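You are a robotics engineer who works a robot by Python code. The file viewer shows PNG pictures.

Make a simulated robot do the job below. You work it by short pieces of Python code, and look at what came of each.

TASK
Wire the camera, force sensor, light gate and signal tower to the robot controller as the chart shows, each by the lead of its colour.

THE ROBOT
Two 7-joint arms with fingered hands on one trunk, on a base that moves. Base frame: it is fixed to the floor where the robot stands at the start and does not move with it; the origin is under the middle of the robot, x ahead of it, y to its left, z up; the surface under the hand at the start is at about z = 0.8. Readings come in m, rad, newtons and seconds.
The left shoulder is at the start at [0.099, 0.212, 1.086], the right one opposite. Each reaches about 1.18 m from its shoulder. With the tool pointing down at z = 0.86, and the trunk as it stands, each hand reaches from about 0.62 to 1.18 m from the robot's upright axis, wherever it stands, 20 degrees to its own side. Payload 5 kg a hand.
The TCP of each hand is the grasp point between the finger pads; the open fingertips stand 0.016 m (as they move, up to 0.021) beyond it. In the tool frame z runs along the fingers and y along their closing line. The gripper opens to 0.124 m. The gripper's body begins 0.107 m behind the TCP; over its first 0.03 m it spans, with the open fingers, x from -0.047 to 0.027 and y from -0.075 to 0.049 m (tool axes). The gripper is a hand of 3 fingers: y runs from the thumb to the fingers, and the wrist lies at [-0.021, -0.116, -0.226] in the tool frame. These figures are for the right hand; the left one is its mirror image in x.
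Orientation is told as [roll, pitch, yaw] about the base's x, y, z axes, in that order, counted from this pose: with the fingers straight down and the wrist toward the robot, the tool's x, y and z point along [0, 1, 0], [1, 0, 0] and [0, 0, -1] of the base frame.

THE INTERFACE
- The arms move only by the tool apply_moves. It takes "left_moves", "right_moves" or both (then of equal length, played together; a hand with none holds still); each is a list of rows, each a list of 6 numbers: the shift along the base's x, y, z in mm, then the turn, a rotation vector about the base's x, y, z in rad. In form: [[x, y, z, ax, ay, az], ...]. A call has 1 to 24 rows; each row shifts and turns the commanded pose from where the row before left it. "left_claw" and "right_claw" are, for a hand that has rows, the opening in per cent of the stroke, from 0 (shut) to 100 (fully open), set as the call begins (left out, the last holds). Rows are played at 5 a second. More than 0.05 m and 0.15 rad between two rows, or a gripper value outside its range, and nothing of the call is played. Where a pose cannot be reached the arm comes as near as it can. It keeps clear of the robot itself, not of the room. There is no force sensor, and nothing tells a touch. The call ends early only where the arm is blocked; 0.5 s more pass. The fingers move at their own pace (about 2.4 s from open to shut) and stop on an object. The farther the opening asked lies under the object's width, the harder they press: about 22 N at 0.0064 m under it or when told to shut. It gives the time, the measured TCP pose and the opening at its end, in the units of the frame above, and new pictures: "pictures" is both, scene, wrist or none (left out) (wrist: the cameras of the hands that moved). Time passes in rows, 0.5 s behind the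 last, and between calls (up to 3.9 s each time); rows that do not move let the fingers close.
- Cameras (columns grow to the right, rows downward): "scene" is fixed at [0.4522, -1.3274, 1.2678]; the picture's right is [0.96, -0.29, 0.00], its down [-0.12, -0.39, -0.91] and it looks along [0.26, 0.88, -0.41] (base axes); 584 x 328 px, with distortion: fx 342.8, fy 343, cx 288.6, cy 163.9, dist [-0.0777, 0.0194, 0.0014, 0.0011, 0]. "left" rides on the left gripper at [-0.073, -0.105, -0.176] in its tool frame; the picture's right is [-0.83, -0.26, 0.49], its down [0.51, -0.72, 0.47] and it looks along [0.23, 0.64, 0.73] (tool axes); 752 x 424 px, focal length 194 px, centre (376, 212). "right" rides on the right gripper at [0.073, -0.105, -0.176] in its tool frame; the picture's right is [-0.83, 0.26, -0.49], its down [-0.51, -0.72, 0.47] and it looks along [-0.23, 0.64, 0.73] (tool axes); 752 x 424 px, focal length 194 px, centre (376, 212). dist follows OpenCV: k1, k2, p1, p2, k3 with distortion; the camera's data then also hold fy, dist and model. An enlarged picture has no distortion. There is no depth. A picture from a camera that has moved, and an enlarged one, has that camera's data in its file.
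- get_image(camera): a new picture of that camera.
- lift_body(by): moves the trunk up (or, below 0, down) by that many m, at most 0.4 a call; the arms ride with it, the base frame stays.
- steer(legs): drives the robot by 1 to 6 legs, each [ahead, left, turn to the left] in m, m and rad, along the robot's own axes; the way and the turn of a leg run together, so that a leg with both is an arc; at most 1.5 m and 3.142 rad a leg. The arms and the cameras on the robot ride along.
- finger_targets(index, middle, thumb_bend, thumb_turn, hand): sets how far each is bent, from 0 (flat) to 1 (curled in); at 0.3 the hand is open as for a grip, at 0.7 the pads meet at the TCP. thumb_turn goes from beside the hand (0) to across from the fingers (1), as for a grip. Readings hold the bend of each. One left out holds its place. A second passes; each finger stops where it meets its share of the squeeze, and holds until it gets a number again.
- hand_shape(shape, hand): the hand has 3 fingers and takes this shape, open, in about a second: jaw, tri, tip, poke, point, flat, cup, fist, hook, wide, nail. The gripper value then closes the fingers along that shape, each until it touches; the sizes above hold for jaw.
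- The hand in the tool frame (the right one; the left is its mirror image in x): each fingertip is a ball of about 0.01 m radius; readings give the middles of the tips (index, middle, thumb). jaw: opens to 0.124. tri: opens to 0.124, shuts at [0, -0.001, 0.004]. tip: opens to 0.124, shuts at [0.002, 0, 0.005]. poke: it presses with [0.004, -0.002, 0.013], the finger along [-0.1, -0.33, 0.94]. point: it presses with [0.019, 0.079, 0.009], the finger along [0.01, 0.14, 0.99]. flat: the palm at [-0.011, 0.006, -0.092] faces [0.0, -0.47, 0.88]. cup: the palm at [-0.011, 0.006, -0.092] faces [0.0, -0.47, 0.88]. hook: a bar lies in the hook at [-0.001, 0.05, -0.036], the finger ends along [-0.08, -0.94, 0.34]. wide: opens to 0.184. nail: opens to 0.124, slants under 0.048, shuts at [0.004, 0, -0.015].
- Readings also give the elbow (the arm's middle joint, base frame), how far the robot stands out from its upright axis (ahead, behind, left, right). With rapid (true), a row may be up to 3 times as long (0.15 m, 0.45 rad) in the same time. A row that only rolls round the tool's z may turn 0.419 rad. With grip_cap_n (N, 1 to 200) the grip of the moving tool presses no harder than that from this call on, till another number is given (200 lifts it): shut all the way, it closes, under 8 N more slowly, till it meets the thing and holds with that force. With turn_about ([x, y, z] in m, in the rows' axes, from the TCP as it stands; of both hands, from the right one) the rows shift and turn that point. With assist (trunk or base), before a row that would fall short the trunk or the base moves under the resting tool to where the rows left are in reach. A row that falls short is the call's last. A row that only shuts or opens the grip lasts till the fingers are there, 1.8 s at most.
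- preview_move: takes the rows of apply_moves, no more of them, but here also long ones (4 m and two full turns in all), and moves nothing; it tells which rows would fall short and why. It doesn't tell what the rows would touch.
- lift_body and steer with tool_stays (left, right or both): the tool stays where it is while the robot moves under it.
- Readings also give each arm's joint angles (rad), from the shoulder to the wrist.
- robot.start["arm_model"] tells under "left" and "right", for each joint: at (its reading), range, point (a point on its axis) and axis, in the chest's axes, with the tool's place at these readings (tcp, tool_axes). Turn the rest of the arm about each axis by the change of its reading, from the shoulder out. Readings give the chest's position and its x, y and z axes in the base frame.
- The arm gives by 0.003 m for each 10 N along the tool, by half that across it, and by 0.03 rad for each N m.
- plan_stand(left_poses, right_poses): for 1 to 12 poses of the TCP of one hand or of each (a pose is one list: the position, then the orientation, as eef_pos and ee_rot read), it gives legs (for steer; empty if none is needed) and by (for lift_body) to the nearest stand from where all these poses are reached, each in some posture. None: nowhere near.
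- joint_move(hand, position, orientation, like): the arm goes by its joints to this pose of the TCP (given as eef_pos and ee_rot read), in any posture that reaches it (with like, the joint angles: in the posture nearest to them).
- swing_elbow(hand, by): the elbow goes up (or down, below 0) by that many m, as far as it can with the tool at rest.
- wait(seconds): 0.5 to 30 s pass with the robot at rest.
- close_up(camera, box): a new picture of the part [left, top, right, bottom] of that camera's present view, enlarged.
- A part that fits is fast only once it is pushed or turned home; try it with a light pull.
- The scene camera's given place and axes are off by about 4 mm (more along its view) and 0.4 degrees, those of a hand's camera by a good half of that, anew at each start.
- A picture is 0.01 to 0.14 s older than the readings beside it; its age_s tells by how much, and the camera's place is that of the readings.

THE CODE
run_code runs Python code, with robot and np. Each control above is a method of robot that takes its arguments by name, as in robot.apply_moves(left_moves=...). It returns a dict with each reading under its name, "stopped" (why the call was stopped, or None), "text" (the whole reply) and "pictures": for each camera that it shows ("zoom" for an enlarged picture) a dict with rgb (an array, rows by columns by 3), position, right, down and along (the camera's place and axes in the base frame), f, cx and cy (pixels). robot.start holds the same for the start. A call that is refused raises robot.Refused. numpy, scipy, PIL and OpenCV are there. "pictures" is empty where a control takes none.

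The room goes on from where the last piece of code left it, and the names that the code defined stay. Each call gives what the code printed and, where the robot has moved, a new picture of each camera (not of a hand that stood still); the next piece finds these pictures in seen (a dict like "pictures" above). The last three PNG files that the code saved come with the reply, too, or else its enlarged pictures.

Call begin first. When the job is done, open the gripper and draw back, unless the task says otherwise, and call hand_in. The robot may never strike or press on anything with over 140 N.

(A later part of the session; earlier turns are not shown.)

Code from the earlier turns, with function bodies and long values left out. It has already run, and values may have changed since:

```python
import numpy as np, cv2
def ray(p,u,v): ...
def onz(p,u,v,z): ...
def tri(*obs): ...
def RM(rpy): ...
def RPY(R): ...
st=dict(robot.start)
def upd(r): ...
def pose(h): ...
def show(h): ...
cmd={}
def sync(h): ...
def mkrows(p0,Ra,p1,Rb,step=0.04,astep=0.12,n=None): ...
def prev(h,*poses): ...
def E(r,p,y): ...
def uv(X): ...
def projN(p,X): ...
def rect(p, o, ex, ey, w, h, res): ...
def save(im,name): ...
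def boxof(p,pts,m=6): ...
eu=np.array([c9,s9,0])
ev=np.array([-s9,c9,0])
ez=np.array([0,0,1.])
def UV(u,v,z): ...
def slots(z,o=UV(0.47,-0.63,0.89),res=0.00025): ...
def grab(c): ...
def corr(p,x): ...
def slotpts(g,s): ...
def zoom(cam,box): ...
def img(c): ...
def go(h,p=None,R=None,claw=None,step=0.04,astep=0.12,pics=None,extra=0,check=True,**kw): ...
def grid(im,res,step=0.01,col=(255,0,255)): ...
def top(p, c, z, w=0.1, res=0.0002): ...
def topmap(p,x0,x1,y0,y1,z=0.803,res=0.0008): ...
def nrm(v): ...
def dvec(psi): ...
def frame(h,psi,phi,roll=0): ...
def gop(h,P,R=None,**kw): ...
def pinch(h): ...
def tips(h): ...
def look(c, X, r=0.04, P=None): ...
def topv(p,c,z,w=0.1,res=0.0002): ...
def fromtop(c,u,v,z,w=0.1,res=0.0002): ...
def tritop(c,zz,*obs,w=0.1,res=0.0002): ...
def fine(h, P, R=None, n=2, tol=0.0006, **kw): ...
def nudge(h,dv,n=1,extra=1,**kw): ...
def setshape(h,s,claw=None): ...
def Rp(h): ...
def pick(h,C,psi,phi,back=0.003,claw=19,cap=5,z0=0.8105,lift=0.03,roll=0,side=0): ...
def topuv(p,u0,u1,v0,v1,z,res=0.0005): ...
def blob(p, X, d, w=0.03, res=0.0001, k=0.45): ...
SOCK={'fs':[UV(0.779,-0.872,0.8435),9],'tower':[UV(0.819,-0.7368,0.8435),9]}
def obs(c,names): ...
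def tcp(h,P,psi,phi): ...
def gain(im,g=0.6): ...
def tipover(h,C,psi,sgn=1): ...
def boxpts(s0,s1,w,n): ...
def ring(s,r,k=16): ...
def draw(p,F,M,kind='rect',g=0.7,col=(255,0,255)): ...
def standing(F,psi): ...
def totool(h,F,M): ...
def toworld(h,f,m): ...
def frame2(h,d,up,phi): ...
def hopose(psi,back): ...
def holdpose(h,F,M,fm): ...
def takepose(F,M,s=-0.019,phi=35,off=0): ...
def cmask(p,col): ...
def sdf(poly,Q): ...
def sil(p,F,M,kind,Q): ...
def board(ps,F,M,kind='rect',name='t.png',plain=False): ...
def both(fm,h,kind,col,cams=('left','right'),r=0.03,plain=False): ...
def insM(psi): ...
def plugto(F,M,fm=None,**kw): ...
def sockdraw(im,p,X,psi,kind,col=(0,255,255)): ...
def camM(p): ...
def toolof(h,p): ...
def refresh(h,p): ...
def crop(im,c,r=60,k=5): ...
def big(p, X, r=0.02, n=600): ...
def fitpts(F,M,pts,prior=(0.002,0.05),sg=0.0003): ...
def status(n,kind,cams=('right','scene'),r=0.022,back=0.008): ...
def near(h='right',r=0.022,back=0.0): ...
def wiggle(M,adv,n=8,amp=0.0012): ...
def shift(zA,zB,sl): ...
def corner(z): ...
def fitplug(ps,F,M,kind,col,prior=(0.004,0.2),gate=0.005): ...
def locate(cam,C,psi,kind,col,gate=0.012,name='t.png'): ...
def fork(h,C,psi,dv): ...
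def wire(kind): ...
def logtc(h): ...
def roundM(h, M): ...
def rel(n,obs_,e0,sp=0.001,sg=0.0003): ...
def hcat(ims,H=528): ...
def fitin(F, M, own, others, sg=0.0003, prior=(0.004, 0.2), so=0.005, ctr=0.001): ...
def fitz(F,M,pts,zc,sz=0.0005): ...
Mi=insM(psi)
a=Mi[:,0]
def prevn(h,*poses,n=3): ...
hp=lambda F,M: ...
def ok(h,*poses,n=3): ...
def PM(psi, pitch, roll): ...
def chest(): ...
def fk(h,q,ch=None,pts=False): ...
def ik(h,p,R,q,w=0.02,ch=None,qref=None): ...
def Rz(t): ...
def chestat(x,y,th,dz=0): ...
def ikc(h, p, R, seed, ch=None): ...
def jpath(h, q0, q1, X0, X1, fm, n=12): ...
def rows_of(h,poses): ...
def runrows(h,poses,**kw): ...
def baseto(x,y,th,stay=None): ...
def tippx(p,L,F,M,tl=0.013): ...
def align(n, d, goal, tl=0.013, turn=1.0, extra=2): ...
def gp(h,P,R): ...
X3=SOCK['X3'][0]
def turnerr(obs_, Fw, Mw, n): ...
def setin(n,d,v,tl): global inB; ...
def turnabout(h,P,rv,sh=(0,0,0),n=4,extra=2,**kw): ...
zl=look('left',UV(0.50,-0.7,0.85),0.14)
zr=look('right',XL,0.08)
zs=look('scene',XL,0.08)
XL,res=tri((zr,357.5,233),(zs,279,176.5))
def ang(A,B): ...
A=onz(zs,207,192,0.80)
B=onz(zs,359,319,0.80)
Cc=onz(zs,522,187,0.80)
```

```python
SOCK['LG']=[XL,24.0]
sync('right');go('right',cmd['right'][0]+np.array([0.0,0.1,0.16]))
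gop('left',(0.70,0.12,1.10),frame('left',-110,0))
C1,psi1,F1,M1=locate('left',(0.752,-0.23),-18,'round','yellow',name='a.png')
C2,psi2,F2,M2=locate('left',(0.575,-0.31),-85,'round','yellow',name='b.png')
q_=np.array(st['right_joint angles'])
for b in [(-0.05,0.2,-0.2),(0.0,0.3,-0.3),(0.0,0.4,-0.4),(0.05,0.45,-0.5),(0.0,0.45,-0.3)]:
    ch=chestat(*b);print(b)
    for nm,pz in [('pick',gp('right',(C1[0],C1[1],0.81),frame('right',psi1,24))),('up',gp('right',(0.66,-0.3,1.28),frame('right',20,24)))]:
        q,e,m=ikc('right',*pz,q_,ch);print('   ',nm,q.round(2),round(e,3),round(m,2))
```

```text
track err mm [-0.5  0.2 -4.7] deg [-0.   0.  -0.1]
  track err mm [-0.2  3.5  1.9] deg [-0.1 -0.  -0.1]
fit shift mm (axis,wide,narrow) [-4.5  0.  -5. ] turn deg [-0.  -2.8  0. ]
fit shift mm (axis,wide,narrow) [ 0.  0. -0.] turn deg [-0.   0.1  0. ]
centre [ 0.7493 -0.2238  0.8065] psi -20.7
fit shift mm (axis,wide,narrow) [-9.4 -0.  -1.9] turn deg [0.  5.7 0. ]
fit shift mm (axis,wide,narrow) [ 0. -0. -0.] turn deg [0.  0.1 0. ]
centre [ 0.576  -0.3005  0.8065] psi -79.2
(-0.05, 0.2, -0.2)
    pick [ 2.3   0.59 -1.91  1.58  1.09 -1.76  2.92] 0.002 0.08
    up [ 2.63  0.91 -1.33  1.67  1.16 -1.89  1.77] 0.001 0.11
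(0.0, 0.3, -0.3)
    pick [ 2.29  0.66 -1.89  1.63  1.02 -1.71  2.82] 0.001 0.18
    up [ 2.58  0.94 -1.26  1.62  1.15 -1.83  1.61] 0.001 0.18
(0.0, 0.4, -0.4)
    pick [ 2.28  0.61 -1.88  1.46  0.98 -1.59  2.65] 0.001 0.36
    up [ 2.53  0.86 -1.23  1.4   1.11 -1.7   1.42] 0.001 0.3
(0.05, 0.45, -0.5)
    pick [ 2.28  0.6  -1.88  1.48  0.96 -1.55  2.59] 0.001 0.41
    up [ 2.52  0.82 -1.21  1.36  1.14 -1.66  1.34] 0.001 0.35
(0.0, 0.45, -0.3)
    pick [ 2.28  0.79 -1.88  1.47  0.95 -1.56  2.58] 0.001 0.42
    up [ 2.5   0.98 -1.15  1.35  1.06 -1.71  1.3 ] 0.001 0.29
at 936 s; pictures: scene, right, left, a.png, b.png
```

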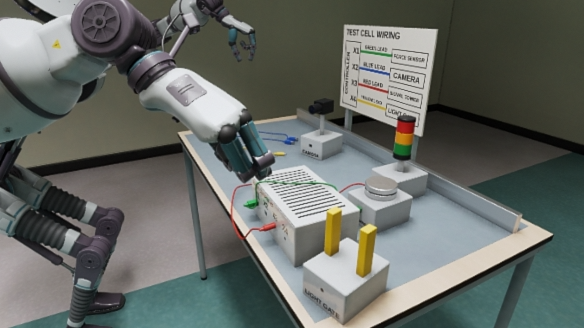

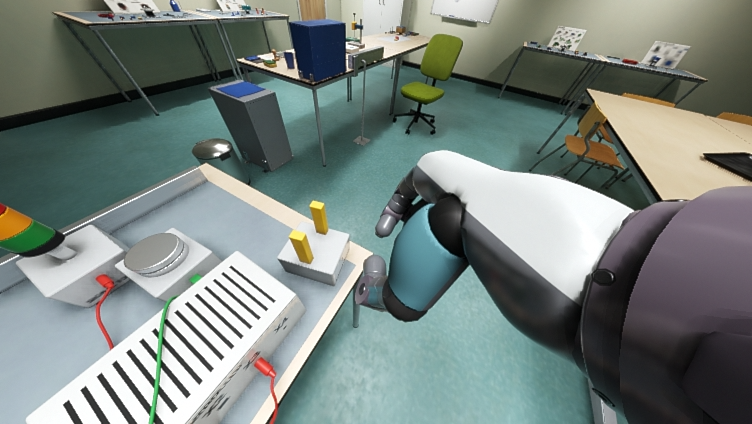

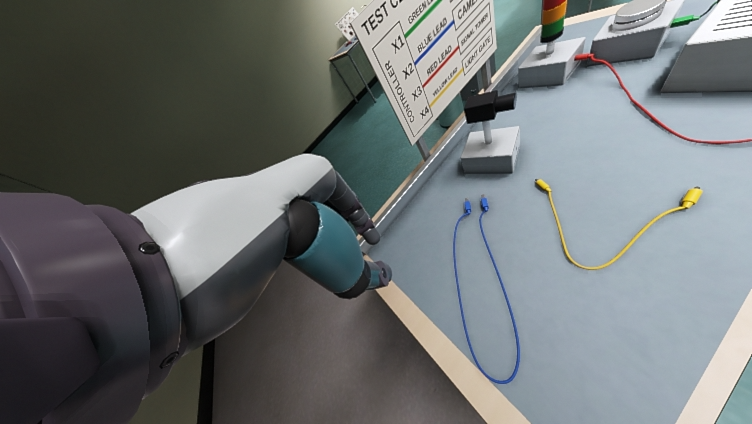

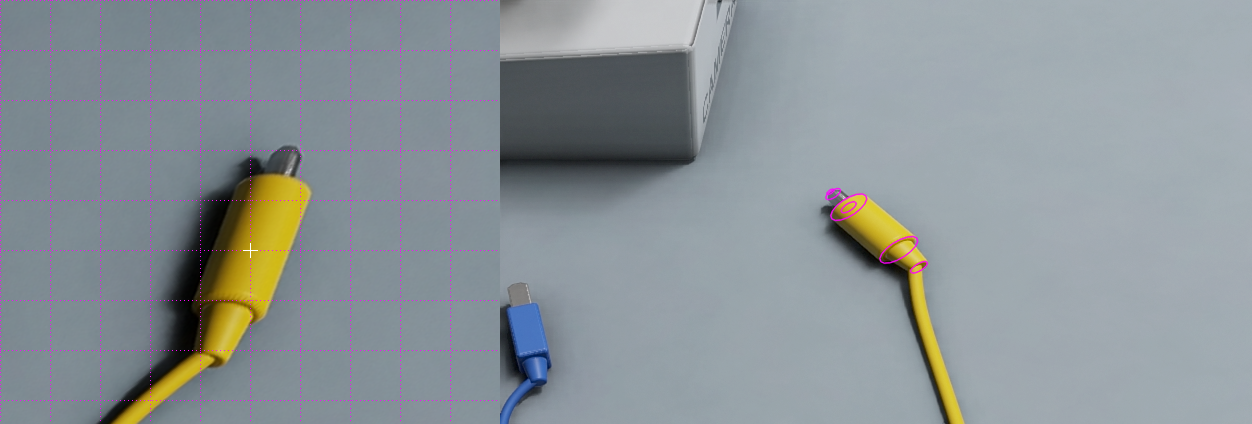

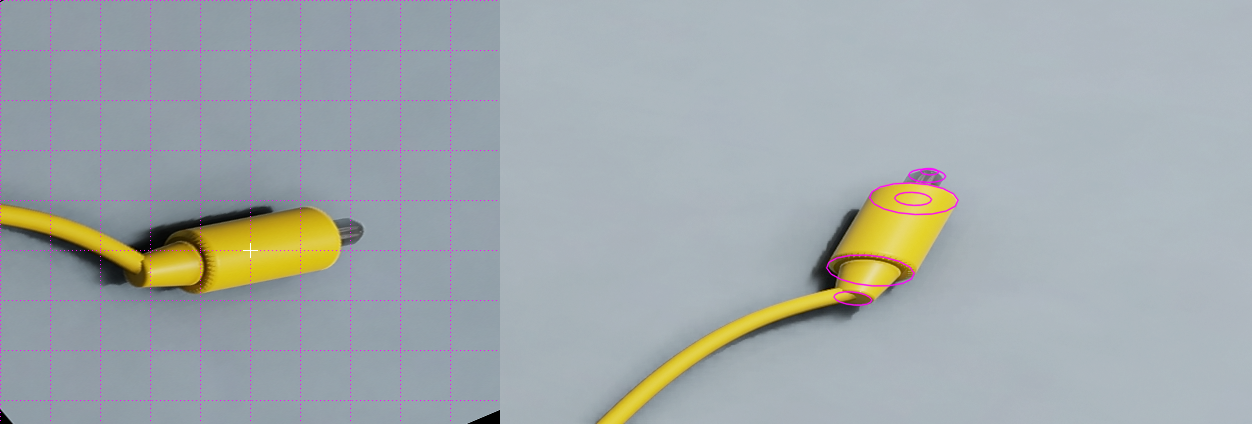

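```python
baseto(-0.04,0.42,-0.33)
print(pose('right')[0],pose('left')[0])
Rk=frame('right',psi1,24)
gop('right',np.array([C1[0],C1[1],1.02])-0.06*dvec(psi1),Rk)
print(np.round(st['right_joint angles'],2),st['right_elbow'])
gop('right',np.array([C1[0],C1[1],0.875])-0.04*dvec(psi1),Rk,extra=1,step=0.03)
print(np.round(st['right_joint angles'],2),st['right_elbow'])
C,psi,F,M=locate('right',C1,psi1,'round','yellow')
```

```text
None [-0.0372, 0.4185, -0.333]
[ 0.3719 -0.5507  1.054 ] [0.7617 0.3857 1.1059]
[ 2.28  0.76 -1.46  1.55  0.9  -1.95  2.4 ] [0.2315, -0.2221, 1.1231]
[ 2.11  0.74 -1.51  1.51  0.8  -1.79  2.48] [0.2419, -0.2179, 1.0617]
fit shift mm (axis,wide,narrow) [ 0.6  0.  -0. ] turn deg [-0. -0. -0.]
fit shift mm (axis,wide,narrow) [0. 0. 0.] turn deg [-0. -0. -0.]
centre [ 0.7499 -0.224   0.8065] psi -20.8
at 946 s; pictures: scene, right, left, t.png
```

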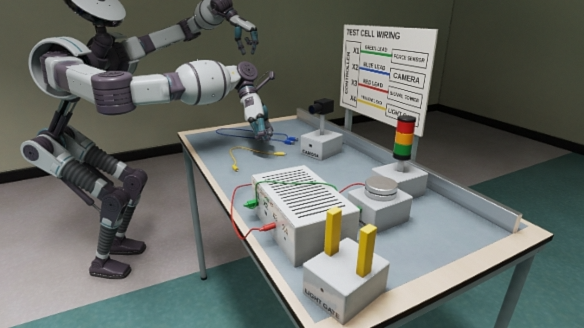

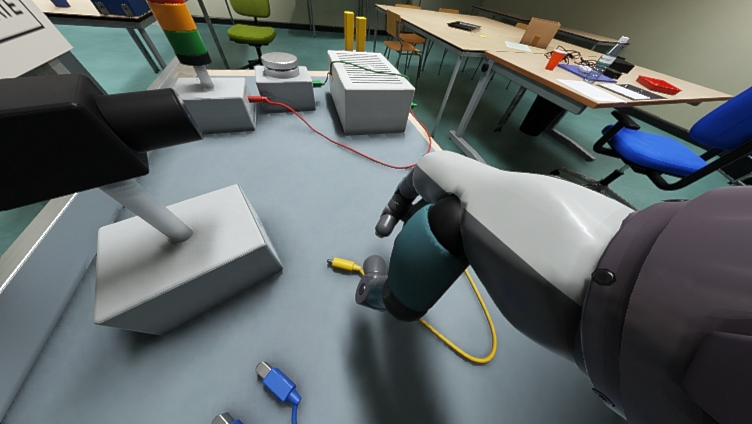

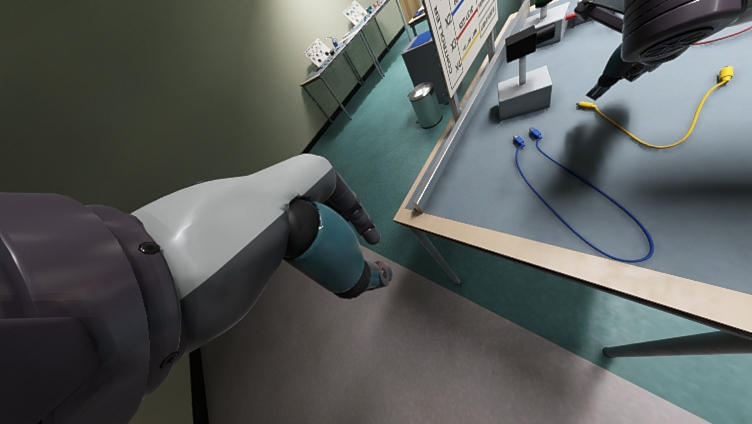

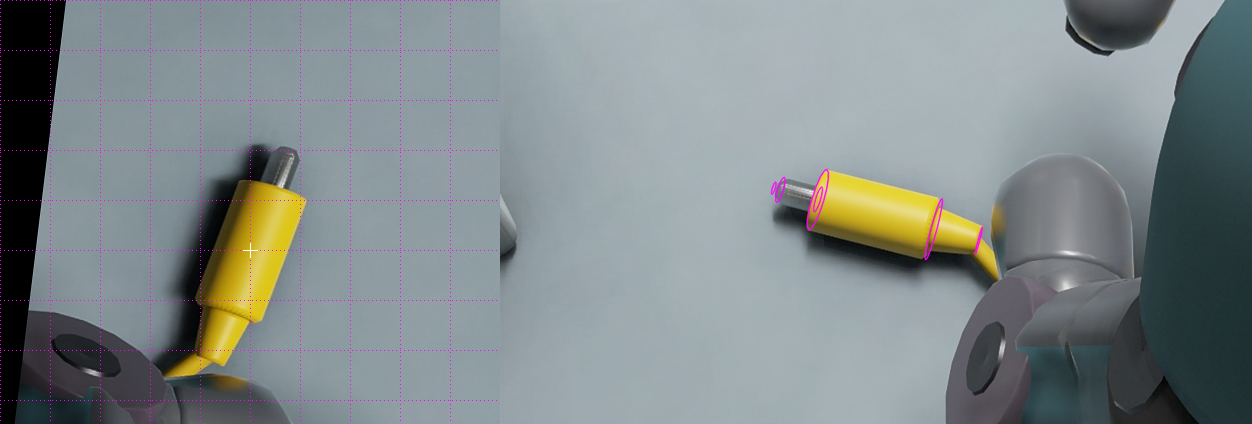

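```python
pick('right',C,psi,24,back=0.0055,lift=0)
z=look('right',C,0.035)
Fr,Mr=fitplug([z],F,M,'round','yellow',prior=(0.004,1e-4,0.004,1e-4,0.3,1e-4),gate=0.004)
inB=totool('right',Fr,roundM('right',Mr))
nudge('right',(0,0,0),extra=2,right_claw=0,grip_cap_n=15)
sync('right')
nudge('right',(-0.01,0.005,0.035),n=5,extra=1)
print(st['right_gripper_width'],st['right_fingertips'])
F5,M5,ps=both(inB,'right','round','yellow',('right','left','scene'))
```

```text
right pinch [ 0.7449 -0.222   0.8238] err mm [ 0.2  0.1 -0.7]
[ 0.7441 -0.2222  0.8138] [0.8137 0.8144]
0 [ 0.7437 -0.2227  0.8127] [0.8126 0.8133]
1 [ 0.7458 -0.2224  0.8113] [0.8112 0.8119]
2 [ 0.7447 -0.2214  0.8094] [0.8093 0.8099]
shut [ 0.7444 -0.2212  0.8093] 0.0063 [0.006, 0.0111, -0.0142] [0.0028, -0.0164, -0.0176]
fit shift mm (axis,wide,narrow) [ 0.8  0.  -2.1] turn deg [ 0.   4.7 -0. ]
0.0039 [[0.0058, 0.0102, -0.014], [-0.0127, -0.0018, -0.0722], [0.0026, -0.0158, -0.0168]]
fit shift mm (axis,wide,narrow) [ 2.6 -0.4  3.7] turn deg [-0.1 -2.9  2.7]
at 956 s; pictures: scene, right, t.png
```

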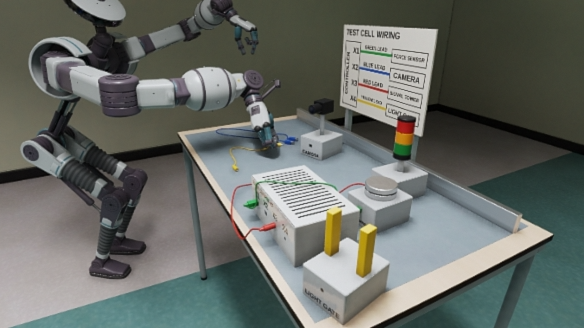

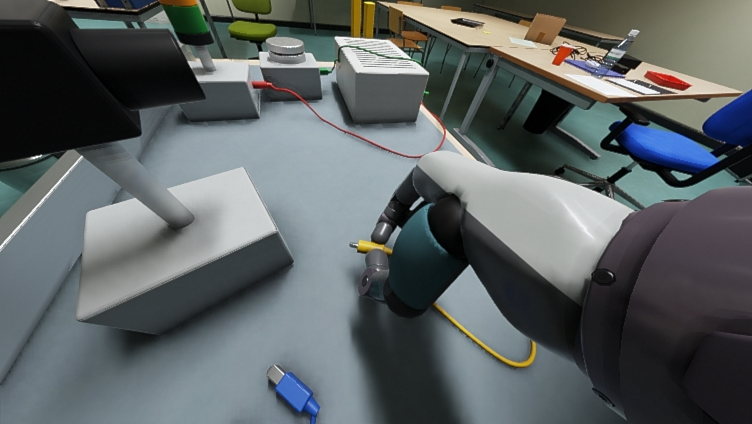

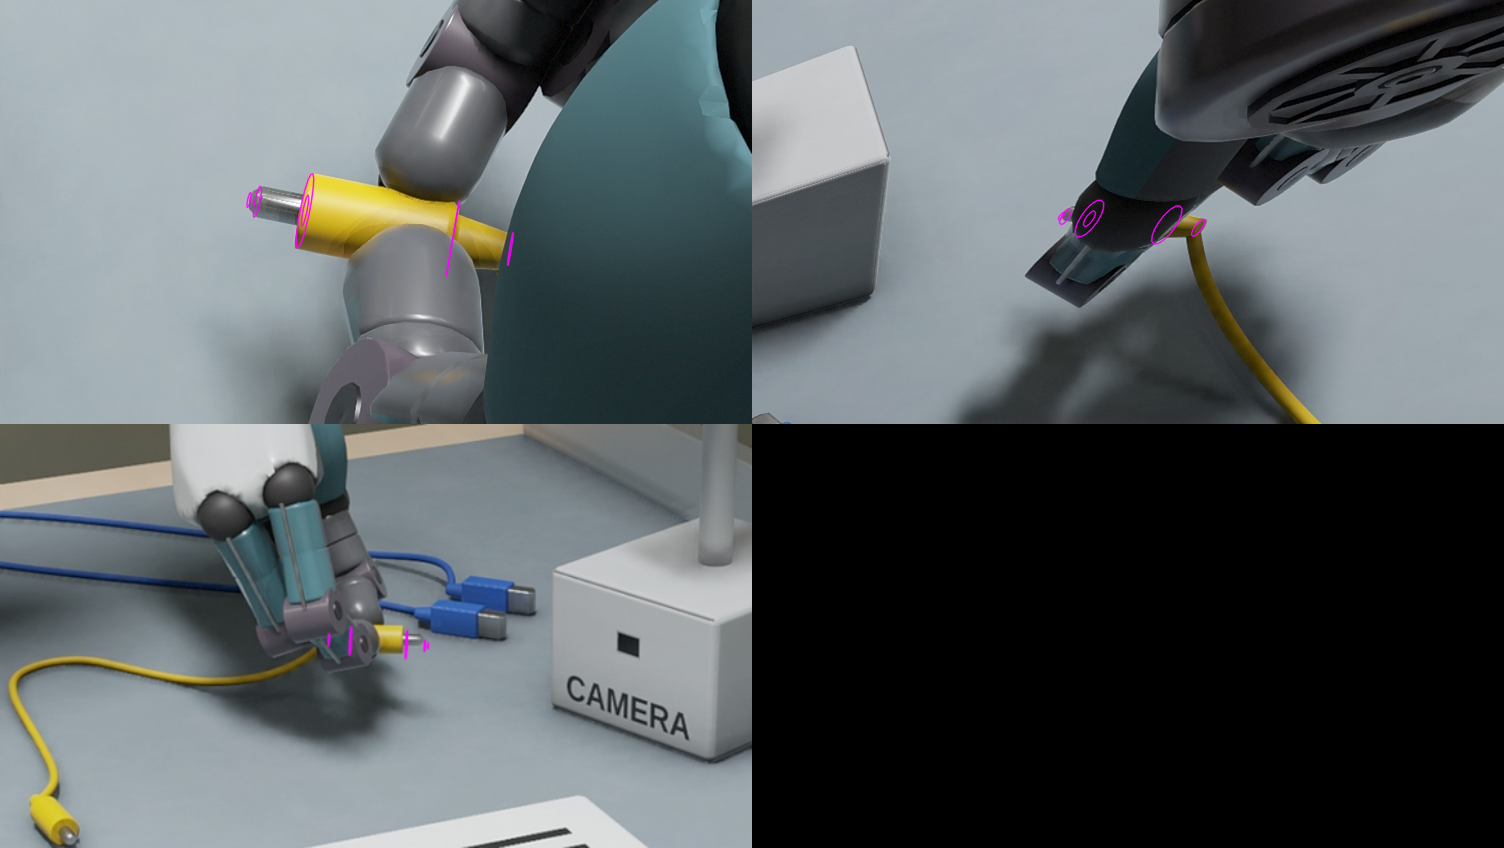

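```python
sync('right')
plugto((0.68,-0.22,0.95),PM(-10,0,0),step=0.02)
plugto((0.63,-0.26,1.08),PM(10,0,0),step=0.02)
r=upd(robot.lift_body(by=0.15));sync('right');sync('left');print(r.get('stopped'),pose('right')[0],st['chest position'])
Fw,Mw=toworld('right',*inB);print(Fw,np.round(st['right_joint angles'],2))
print(ok('right',hp((0.62,-0.29,1.38),PM(20,0,0))))
```

```text
track err mm [-0.1  2.5  2. ] deg [ 0.2  0.1 -0.2]
None [ 0.6149 -0.2634  1.2162] [0.0165, 0.4014, 1.2397]
[ 0.6315 -0.2593  1.2286] [ 1.68  0.82 -0.6   1.69  0.54 -1.94  1.57]
(True, 'every row is in reach')
at 964 s; pictures: scene, right, left
```

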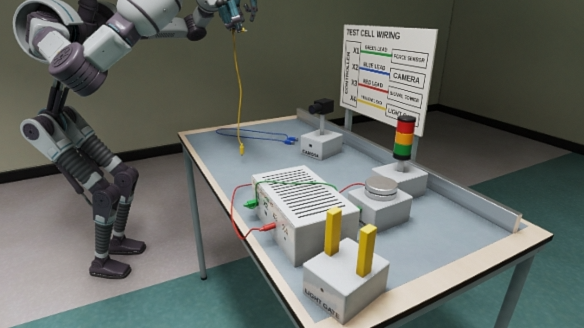

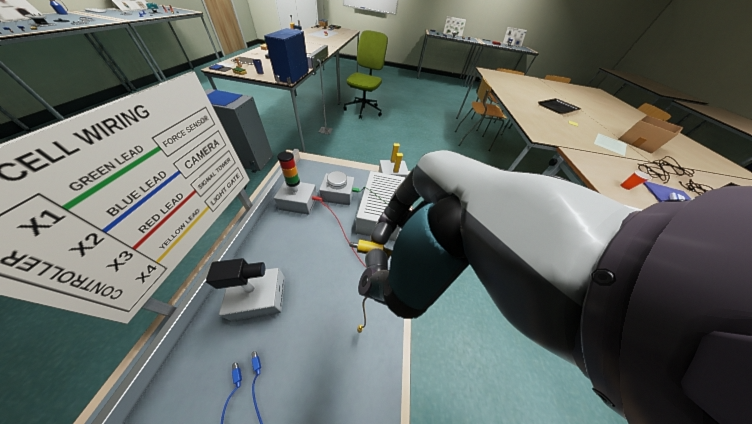

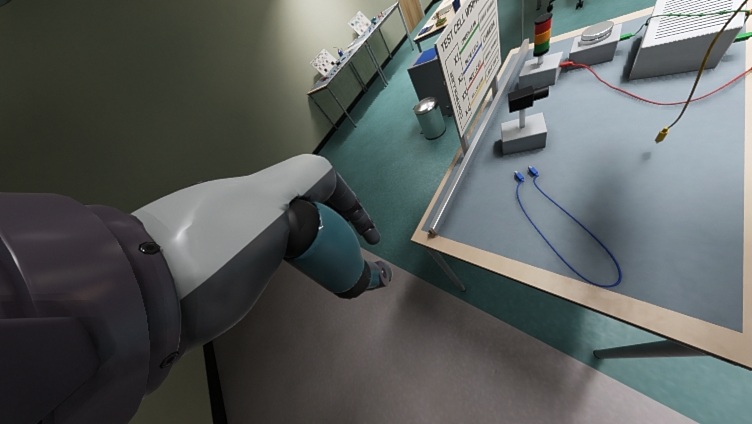

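```python
plugto((0.63,-0.28,1.35),PM(20,0,0),step=0.02,extra=2)
print(np.round(st['right_joint angles'],2))
baseto(-0.09,-0.05,-0.12)
upd(robot.wait(seconds=2))
Fw,Mw=toworld('right',*inB);print(uv(Fw),st['right_gripper_width'])
zs=look('scene',UV(0.58,-0.70,0.95),0.12);zl=look('left',UV(0.58,-0.70,0.95),0.12)
save(hcat([zs['rgb'],zl['rgb']],424),'t.png')
```

```text
[ 1.9   0.79 -0.58  1.52  0.64 -1.92  1.31]
None [-0.098, -0.0547, -0.126]
[ 0.5965 -0.7065  1.3504] 0.0044
at 974 s; pictures: scene, right, left, t.png
```

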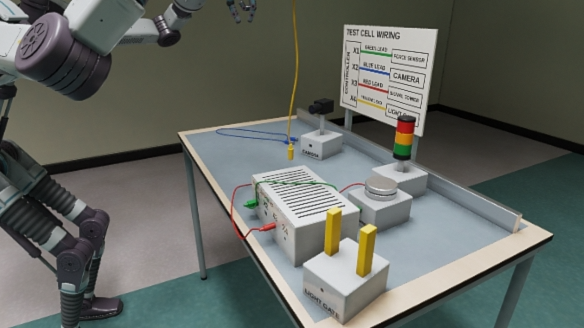

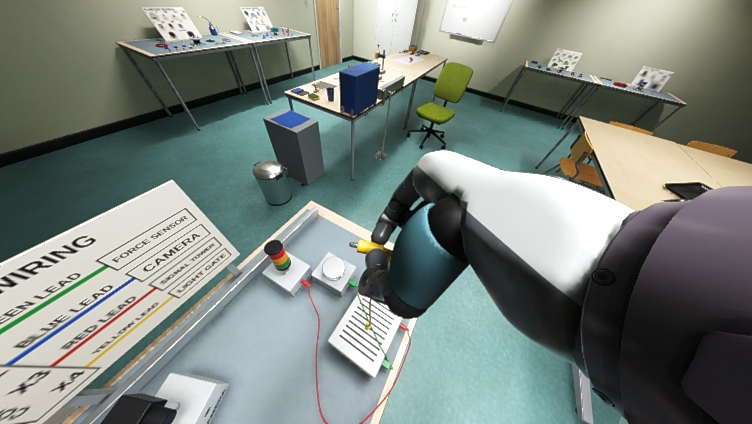

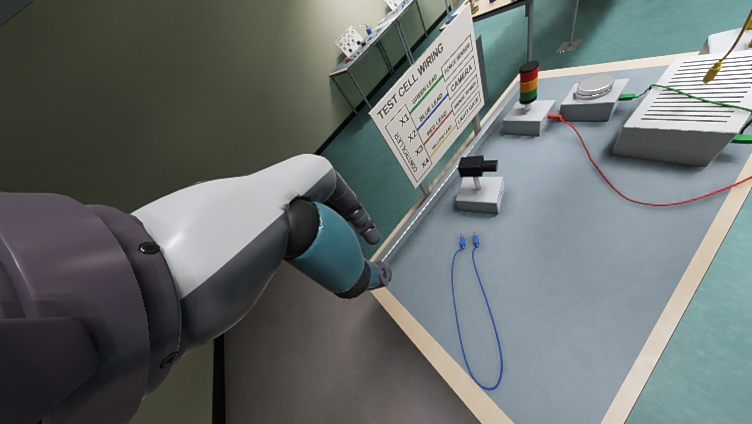

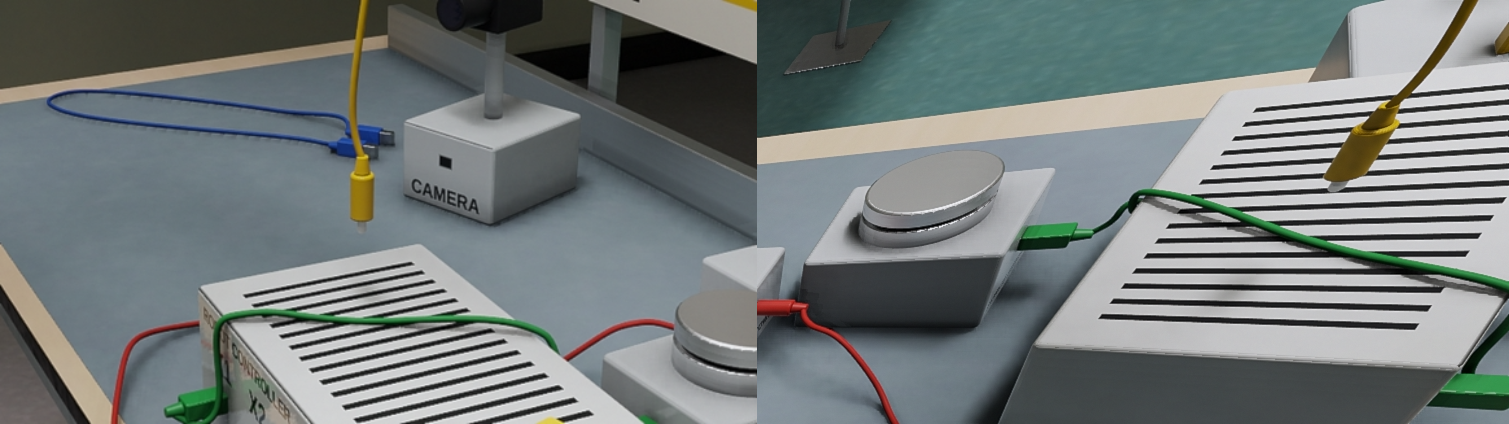

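```python
s_=zs['rgb'].shape[0]/424
T,res=tri((zs,362*s_,234*s_),(zl,1334-757,191));print(uv(T),res)
goal=UV(0.597,-0.697,0.906)
sync('right');Fw,Mw=toworld('right',*inB)
Fl=Fw+(goal-T)
plugto(Fl+(0,0,0.02),Mw,step=0.008,extra=3)
plugto(Fl,Mw,step=0.006,extra=3)
zs=look('scene',UV(0.58,-0.70,0.92),0.08);zl=look('left',UV(0.58,-0.70,0.92),0.08)
save(hcat([zs['rgb'],zl['rgb']],424),'t.png')
```

```text
[ 0.5613 -0.7173  0.9481] [0.0007, 0.0007]
at 978 s; pictures: scene, right, t.png
```

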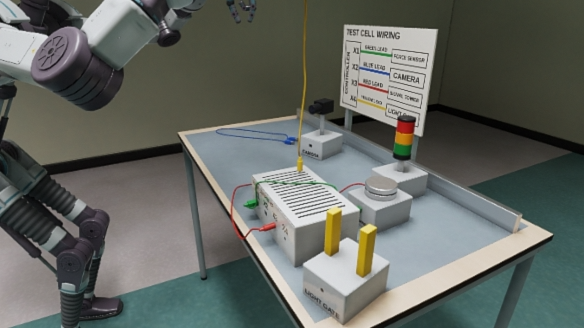

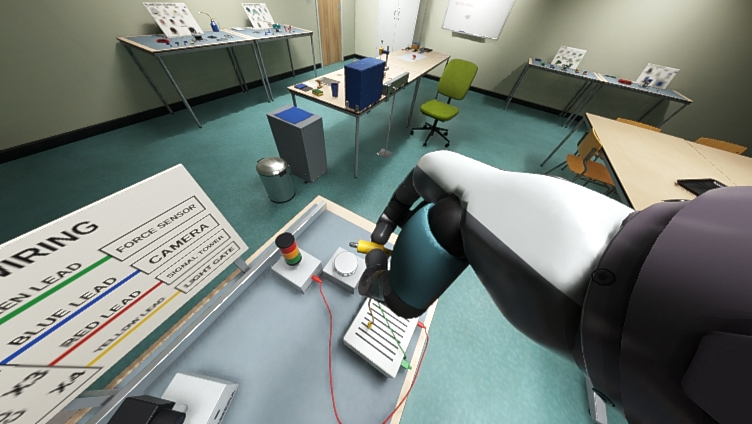

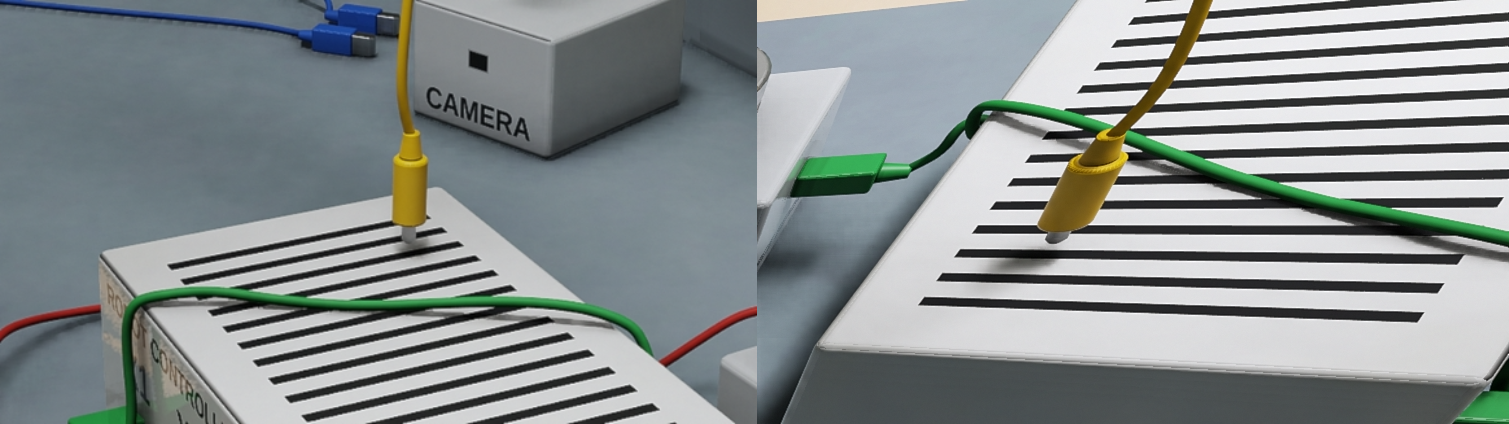

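```python
sync('right');F0_,Mw=toworld('right',*inB)
dd=nrm(-0.55*eu-0.835*ev)
def lay(h_,z_): return F0_+h_*dd+(z_-0.408)*ez
plugto(lay(0.0,0.400),Mw,step=0.004)
for h_,z_ in [(0.02,0.385),(0.07,0.35),(0.13,0.295),(0.19,0.235)]:
    plugto(lay(h_,z_),PM(26,0,0),step=0.008,astep=0.03)
r=upd(robot.lift_body(by=-0.15,tool_stays='right'));sync('right');sync('left');print(r.get('stopped'),uv(toworld('right',*inB)[0]),np.round(st['right_joint angles'],2))
zs=look('scene',UV(0.55,-0.78,0.95),0.15);zl=look('left',UV(0.55,-0.76,0.92),0.12)
save(hcat([zs['rgb'],zl['rgb']],424),'t.png')
```

```text
track err mm [0.5 0.6 3.2] deg [-0.3  0.1  0.1]
  track err mm [-1.2 -1.3  2.7] deg [-0.3  0.1  0.1]
None [ 0.5271 -0.8443  1.1336] [ 1.8   1.03 -0.44  1.57  0.7  -1.78  1.27]
at 991 s; pictures: scene, right, left, t.png
```

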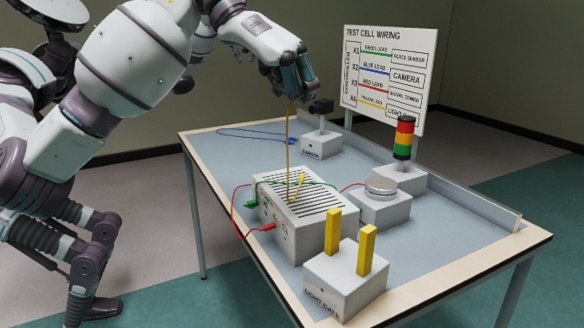

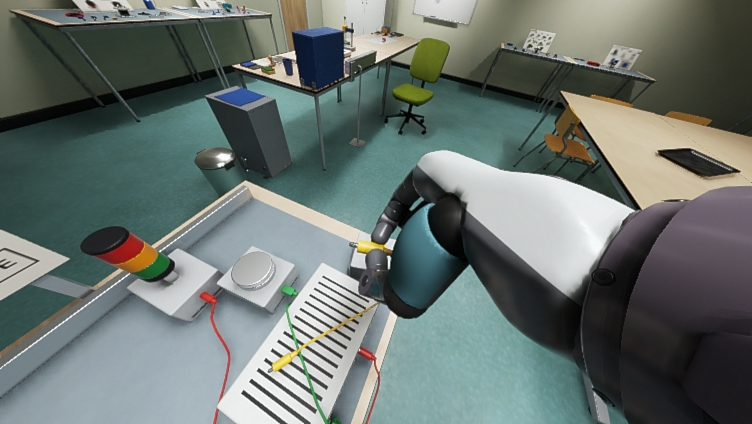

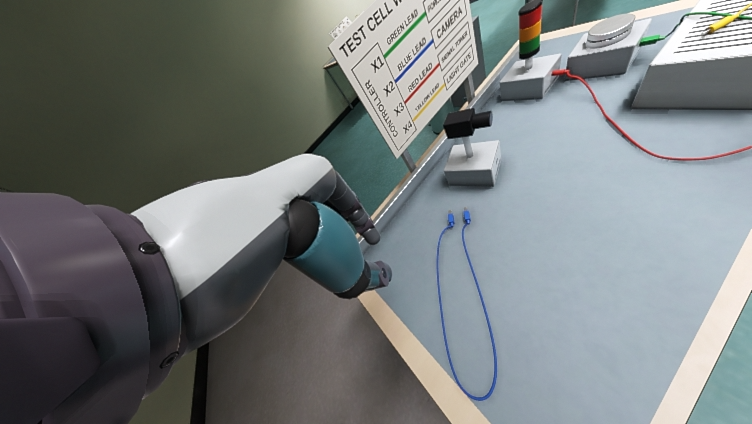

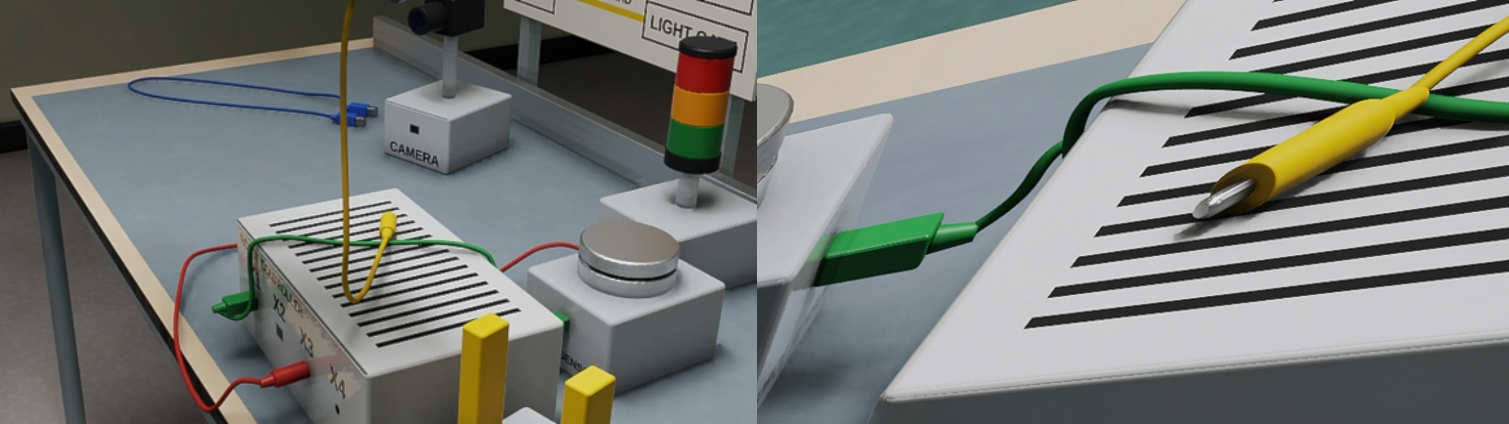

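```python
print(st['right_elbow'])
ML=insM(24.0);aL=ML[:,0]
Wp=[(lay(0.25,0.17),PM(26,0,0)),(lay(0.30,0.11),PM(26,0,0)),(lay(0.335,0.05),PM(24,0,0)),(XL-0.04*aL+(0,0,0.05)+0.01*ev,ML)]
print([uv(w[0]).round(3) for w in Wp])
o,t=ok('right',*[hp(*w) for w in Wp+[(XL,ML)]]);print(t)
gop('left',(0.52,-0.20,1.02),frame('left',-130,25))
if o:
    for w in Wp: plugto(*w,step=0.008,astep=0.04,check=False)
    nudge('right',(0,0,0));print(st['right_elbow'],np.round(st['right_joint angles'],2))
    zs=look('scene',UV(0.52,-0.86,0.88),0.15);zl=look('left',UV(0.52,-0.82,0.89),0.15)
    save(hcat([zs['rgb'],zl['rgb']],424),'a.png')
    F5,M5,ps=both(inB,'right','round','yellow',('right','left','scene'))
```

```text
[0.1687, -0.7059, 1.016]
[array([ 0.495, -0.893,  1.069]), array([ 0.467, -0.935,  1.009]), array([ 0.448, -0.964,  0.949]), array([ 0.44 , -1.006,  0.894])]
every row is in reach
[0.0209, -0.7366, 0.9797] [ 1.18  1.28 -0.28  1.43  0.85 -1.2   1.28]
fit shift mm (axis,wide,narrow) [ 1.4 -0.5  1.9] turn deg [ -0.8 -10.    8.4]
at 1003 s; pictures: scene, right, left, a.png, t.png
```

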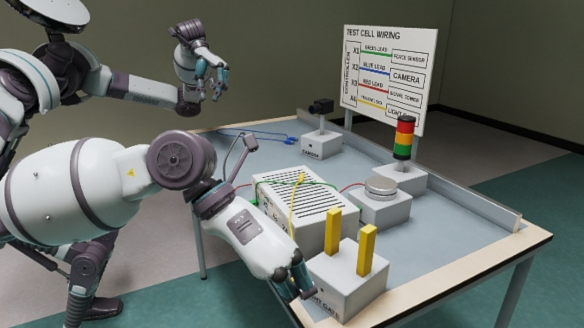

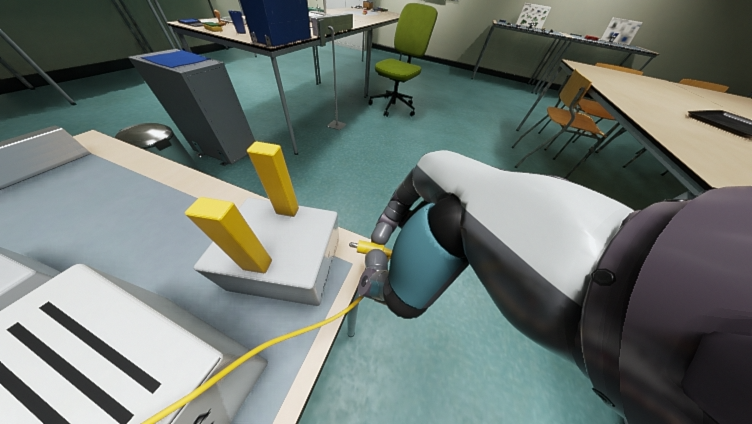

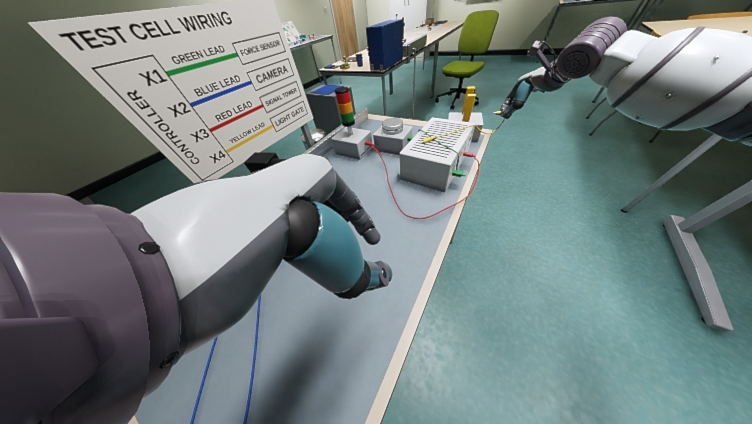

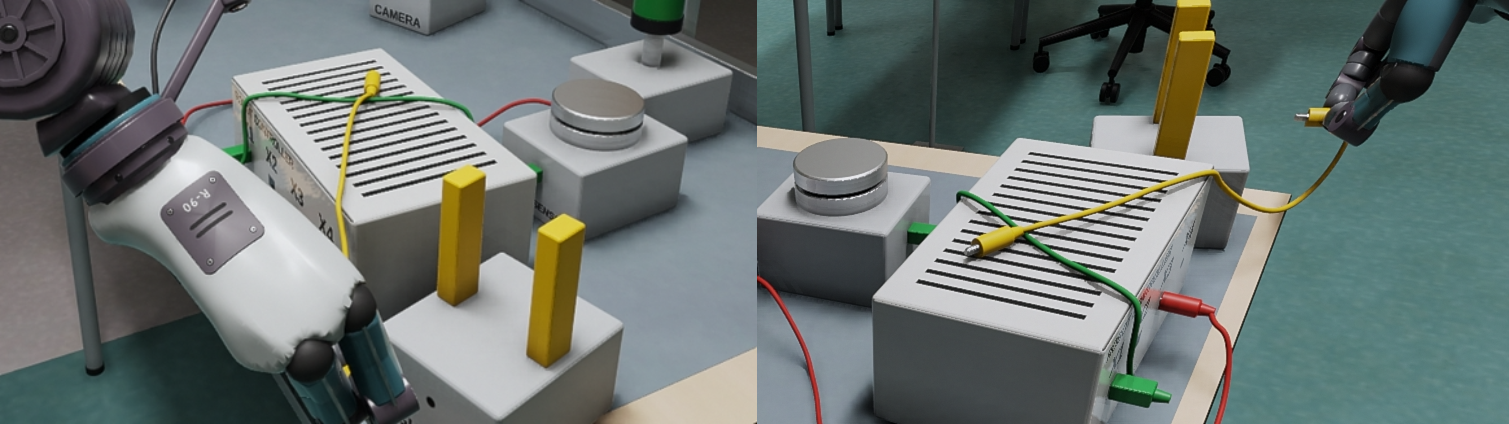

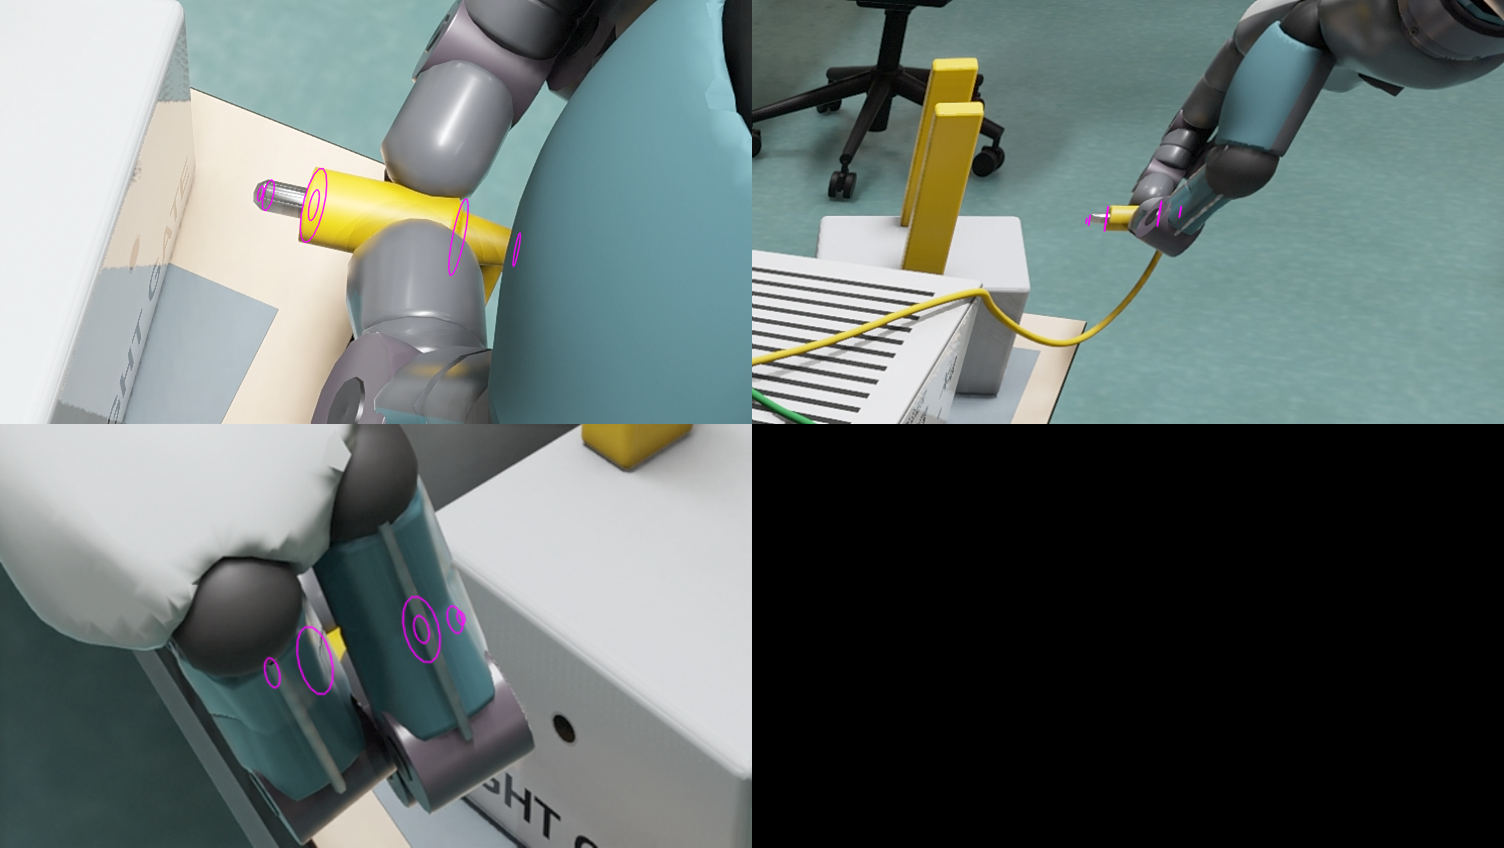

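```python
Pm=XL-0.05*aL+(0,0,0.05)+0.01*ev
plugto(Pm,insM(-12),step=0.01,astep=0.05,extra=2)
Fw,Mw=toworld('right',*inB)
ps=[look(c,Fw,0.028) for c in ('right','scene','left')]
refresh('right',ps[0]);Fw,Mw=toworld('right',*inB)
bp=[big(p,Fw,0.022,528) for p in ps]
save(np.vstack([np.hstack([draw(p,Fw,Mw,'round') for p in bp]),np.hstack([gain(p['rgb'],0.6) for p in bp])]),'t.png')
```

```text
at 1006 s; pictures: scene, right, t.png
```

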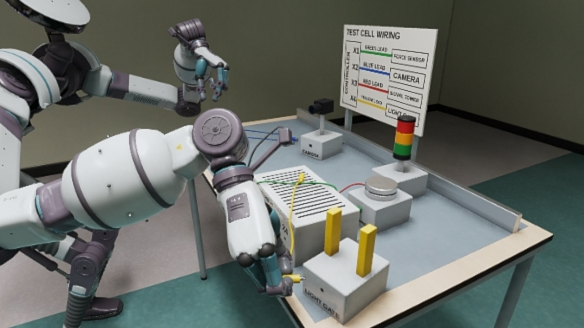

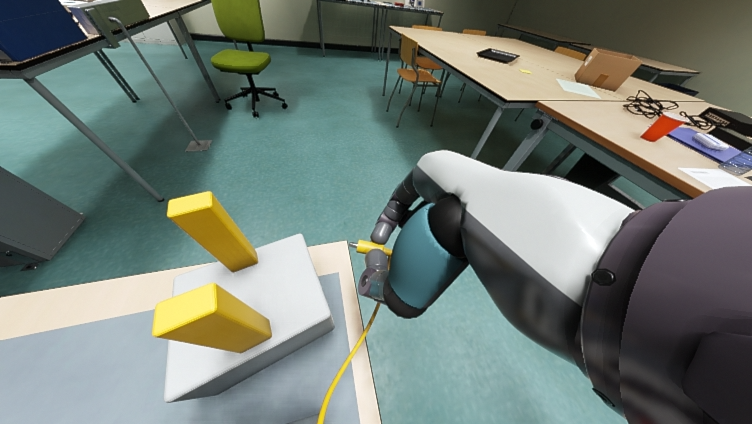

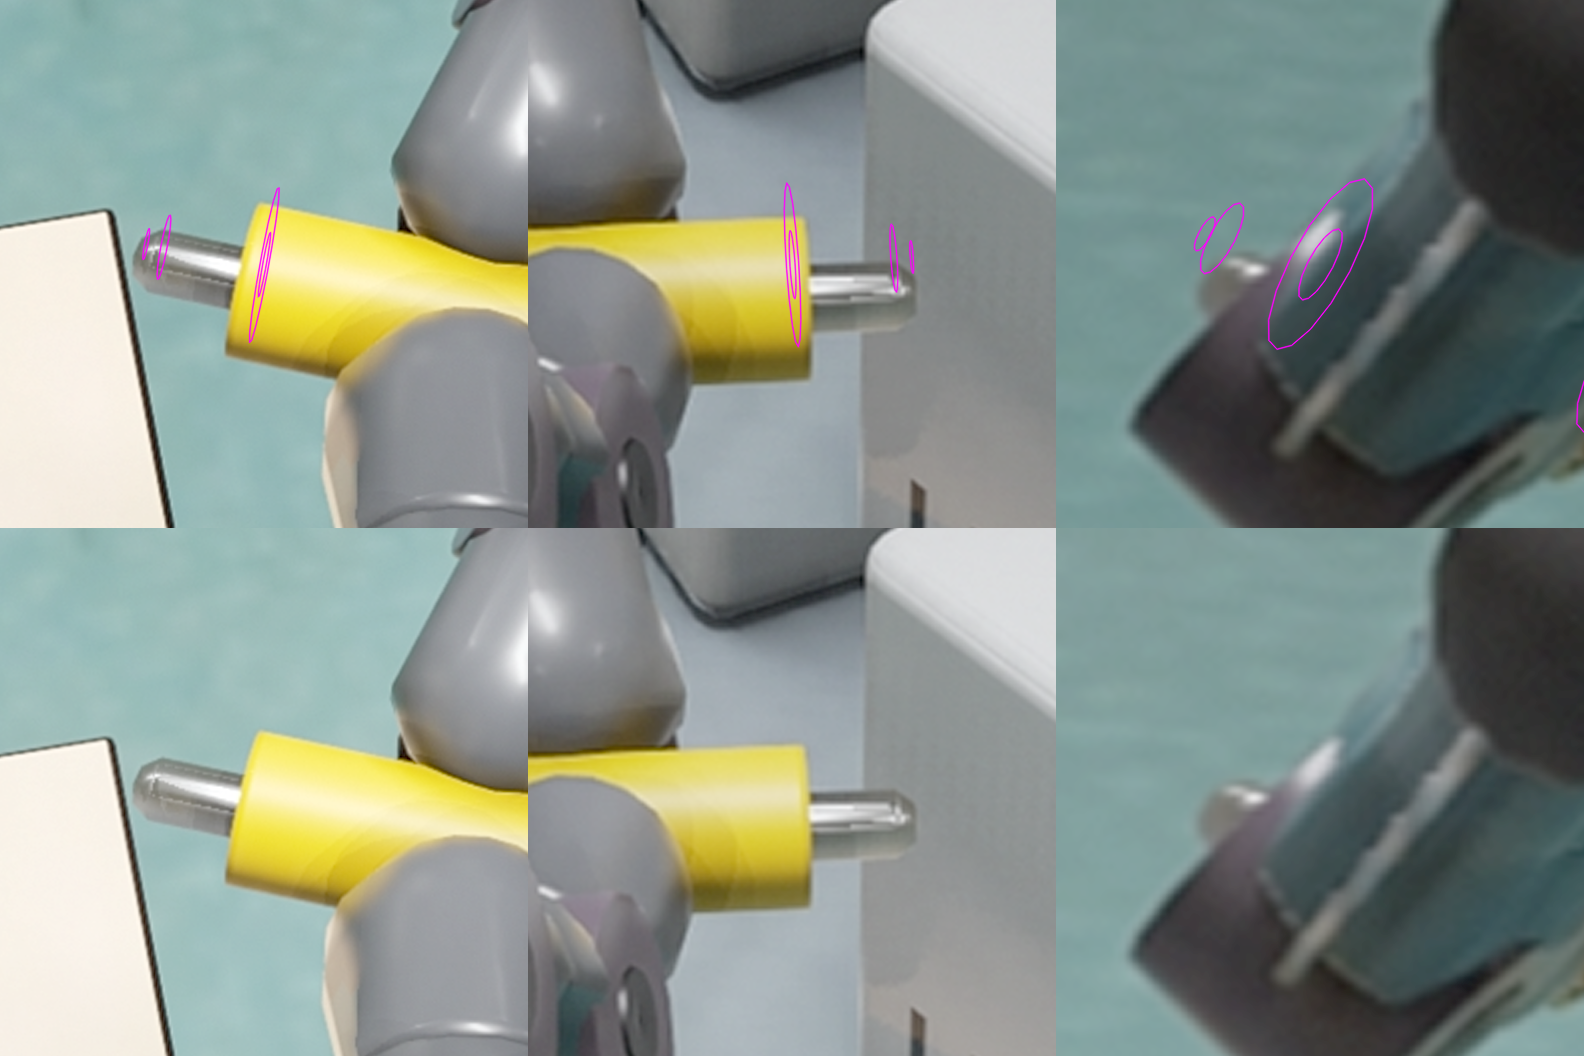

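```python
def axisfit(obs_,Mw):
    N=[nrm(np.cross(ray(p,*a_)[1],ray(p,*b_)[1])) for p,a_,b_ in obs_]
    A=np.vstack([np.array(N)/0.03,Mw[:,1:].T/0.15]);v=np.linalg.svd(A)[2][-1];v*=np.sign(v@Mw[:,0]);print('axis change (right,down) deg',np.degrees((v@Mw)[1:]).round(1));return v
v=axisfit([(bp[0],(400,232),(261,204)),(bp[0],(335,378),(227,355)),(bp[0],(243,280),(133,259)),(bp[1],(150,222),(277,217)),(bp[1],(167,383),(282,378)),(bp[1],(281,297.5),(389,296))],Mw)
T,res=tri((bp[0],133,259),(bp[1],389,296));Ff,res2=tri((bp[0],243,280),(bp[1],281,297.5));print(res,res2,np.linalg.norm(T-Ff),(T-Fw-0.01*Mw[:,0])@Mw*1000)
w=nrm(Mw[:,1]-v*(v@Mw[:,1]));M=np.array([v,w,np.cross(v,w)]).T;F=T-0.01*v
inB=totool('right',F,M);print('tips',((tips('right')[[0,2]]-F)@M*1000).round(1).tolist())
MLr=PM(24,0,0)
plugto(XL-0.04*aL+(0,0,0.04),MLr,step=0.01,astep=0.05)
plugto(XL-0.017*aL,MLr,step=0.008,astep=0.05,extra=2)
ps,bp,e=status('LG','round',('right','scene','left'))
```

```text
axis change (right,down) deg [2.  0.5]
[0.0004, 0.0004] [0.0001, 0.0001] 0.009286492633014875 [0.8236 0.4782 3.7971]
tips [[-19.4, 11.8, -6.2], [-19.9, -14.4, -6.5]]
tip-socket mm (along,right,down) [-7.3  0.4  1.4] turn deg [0.2 0.1 0.3] w 0.0045
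at 1011 s; pictures: scene, right, t.png
```

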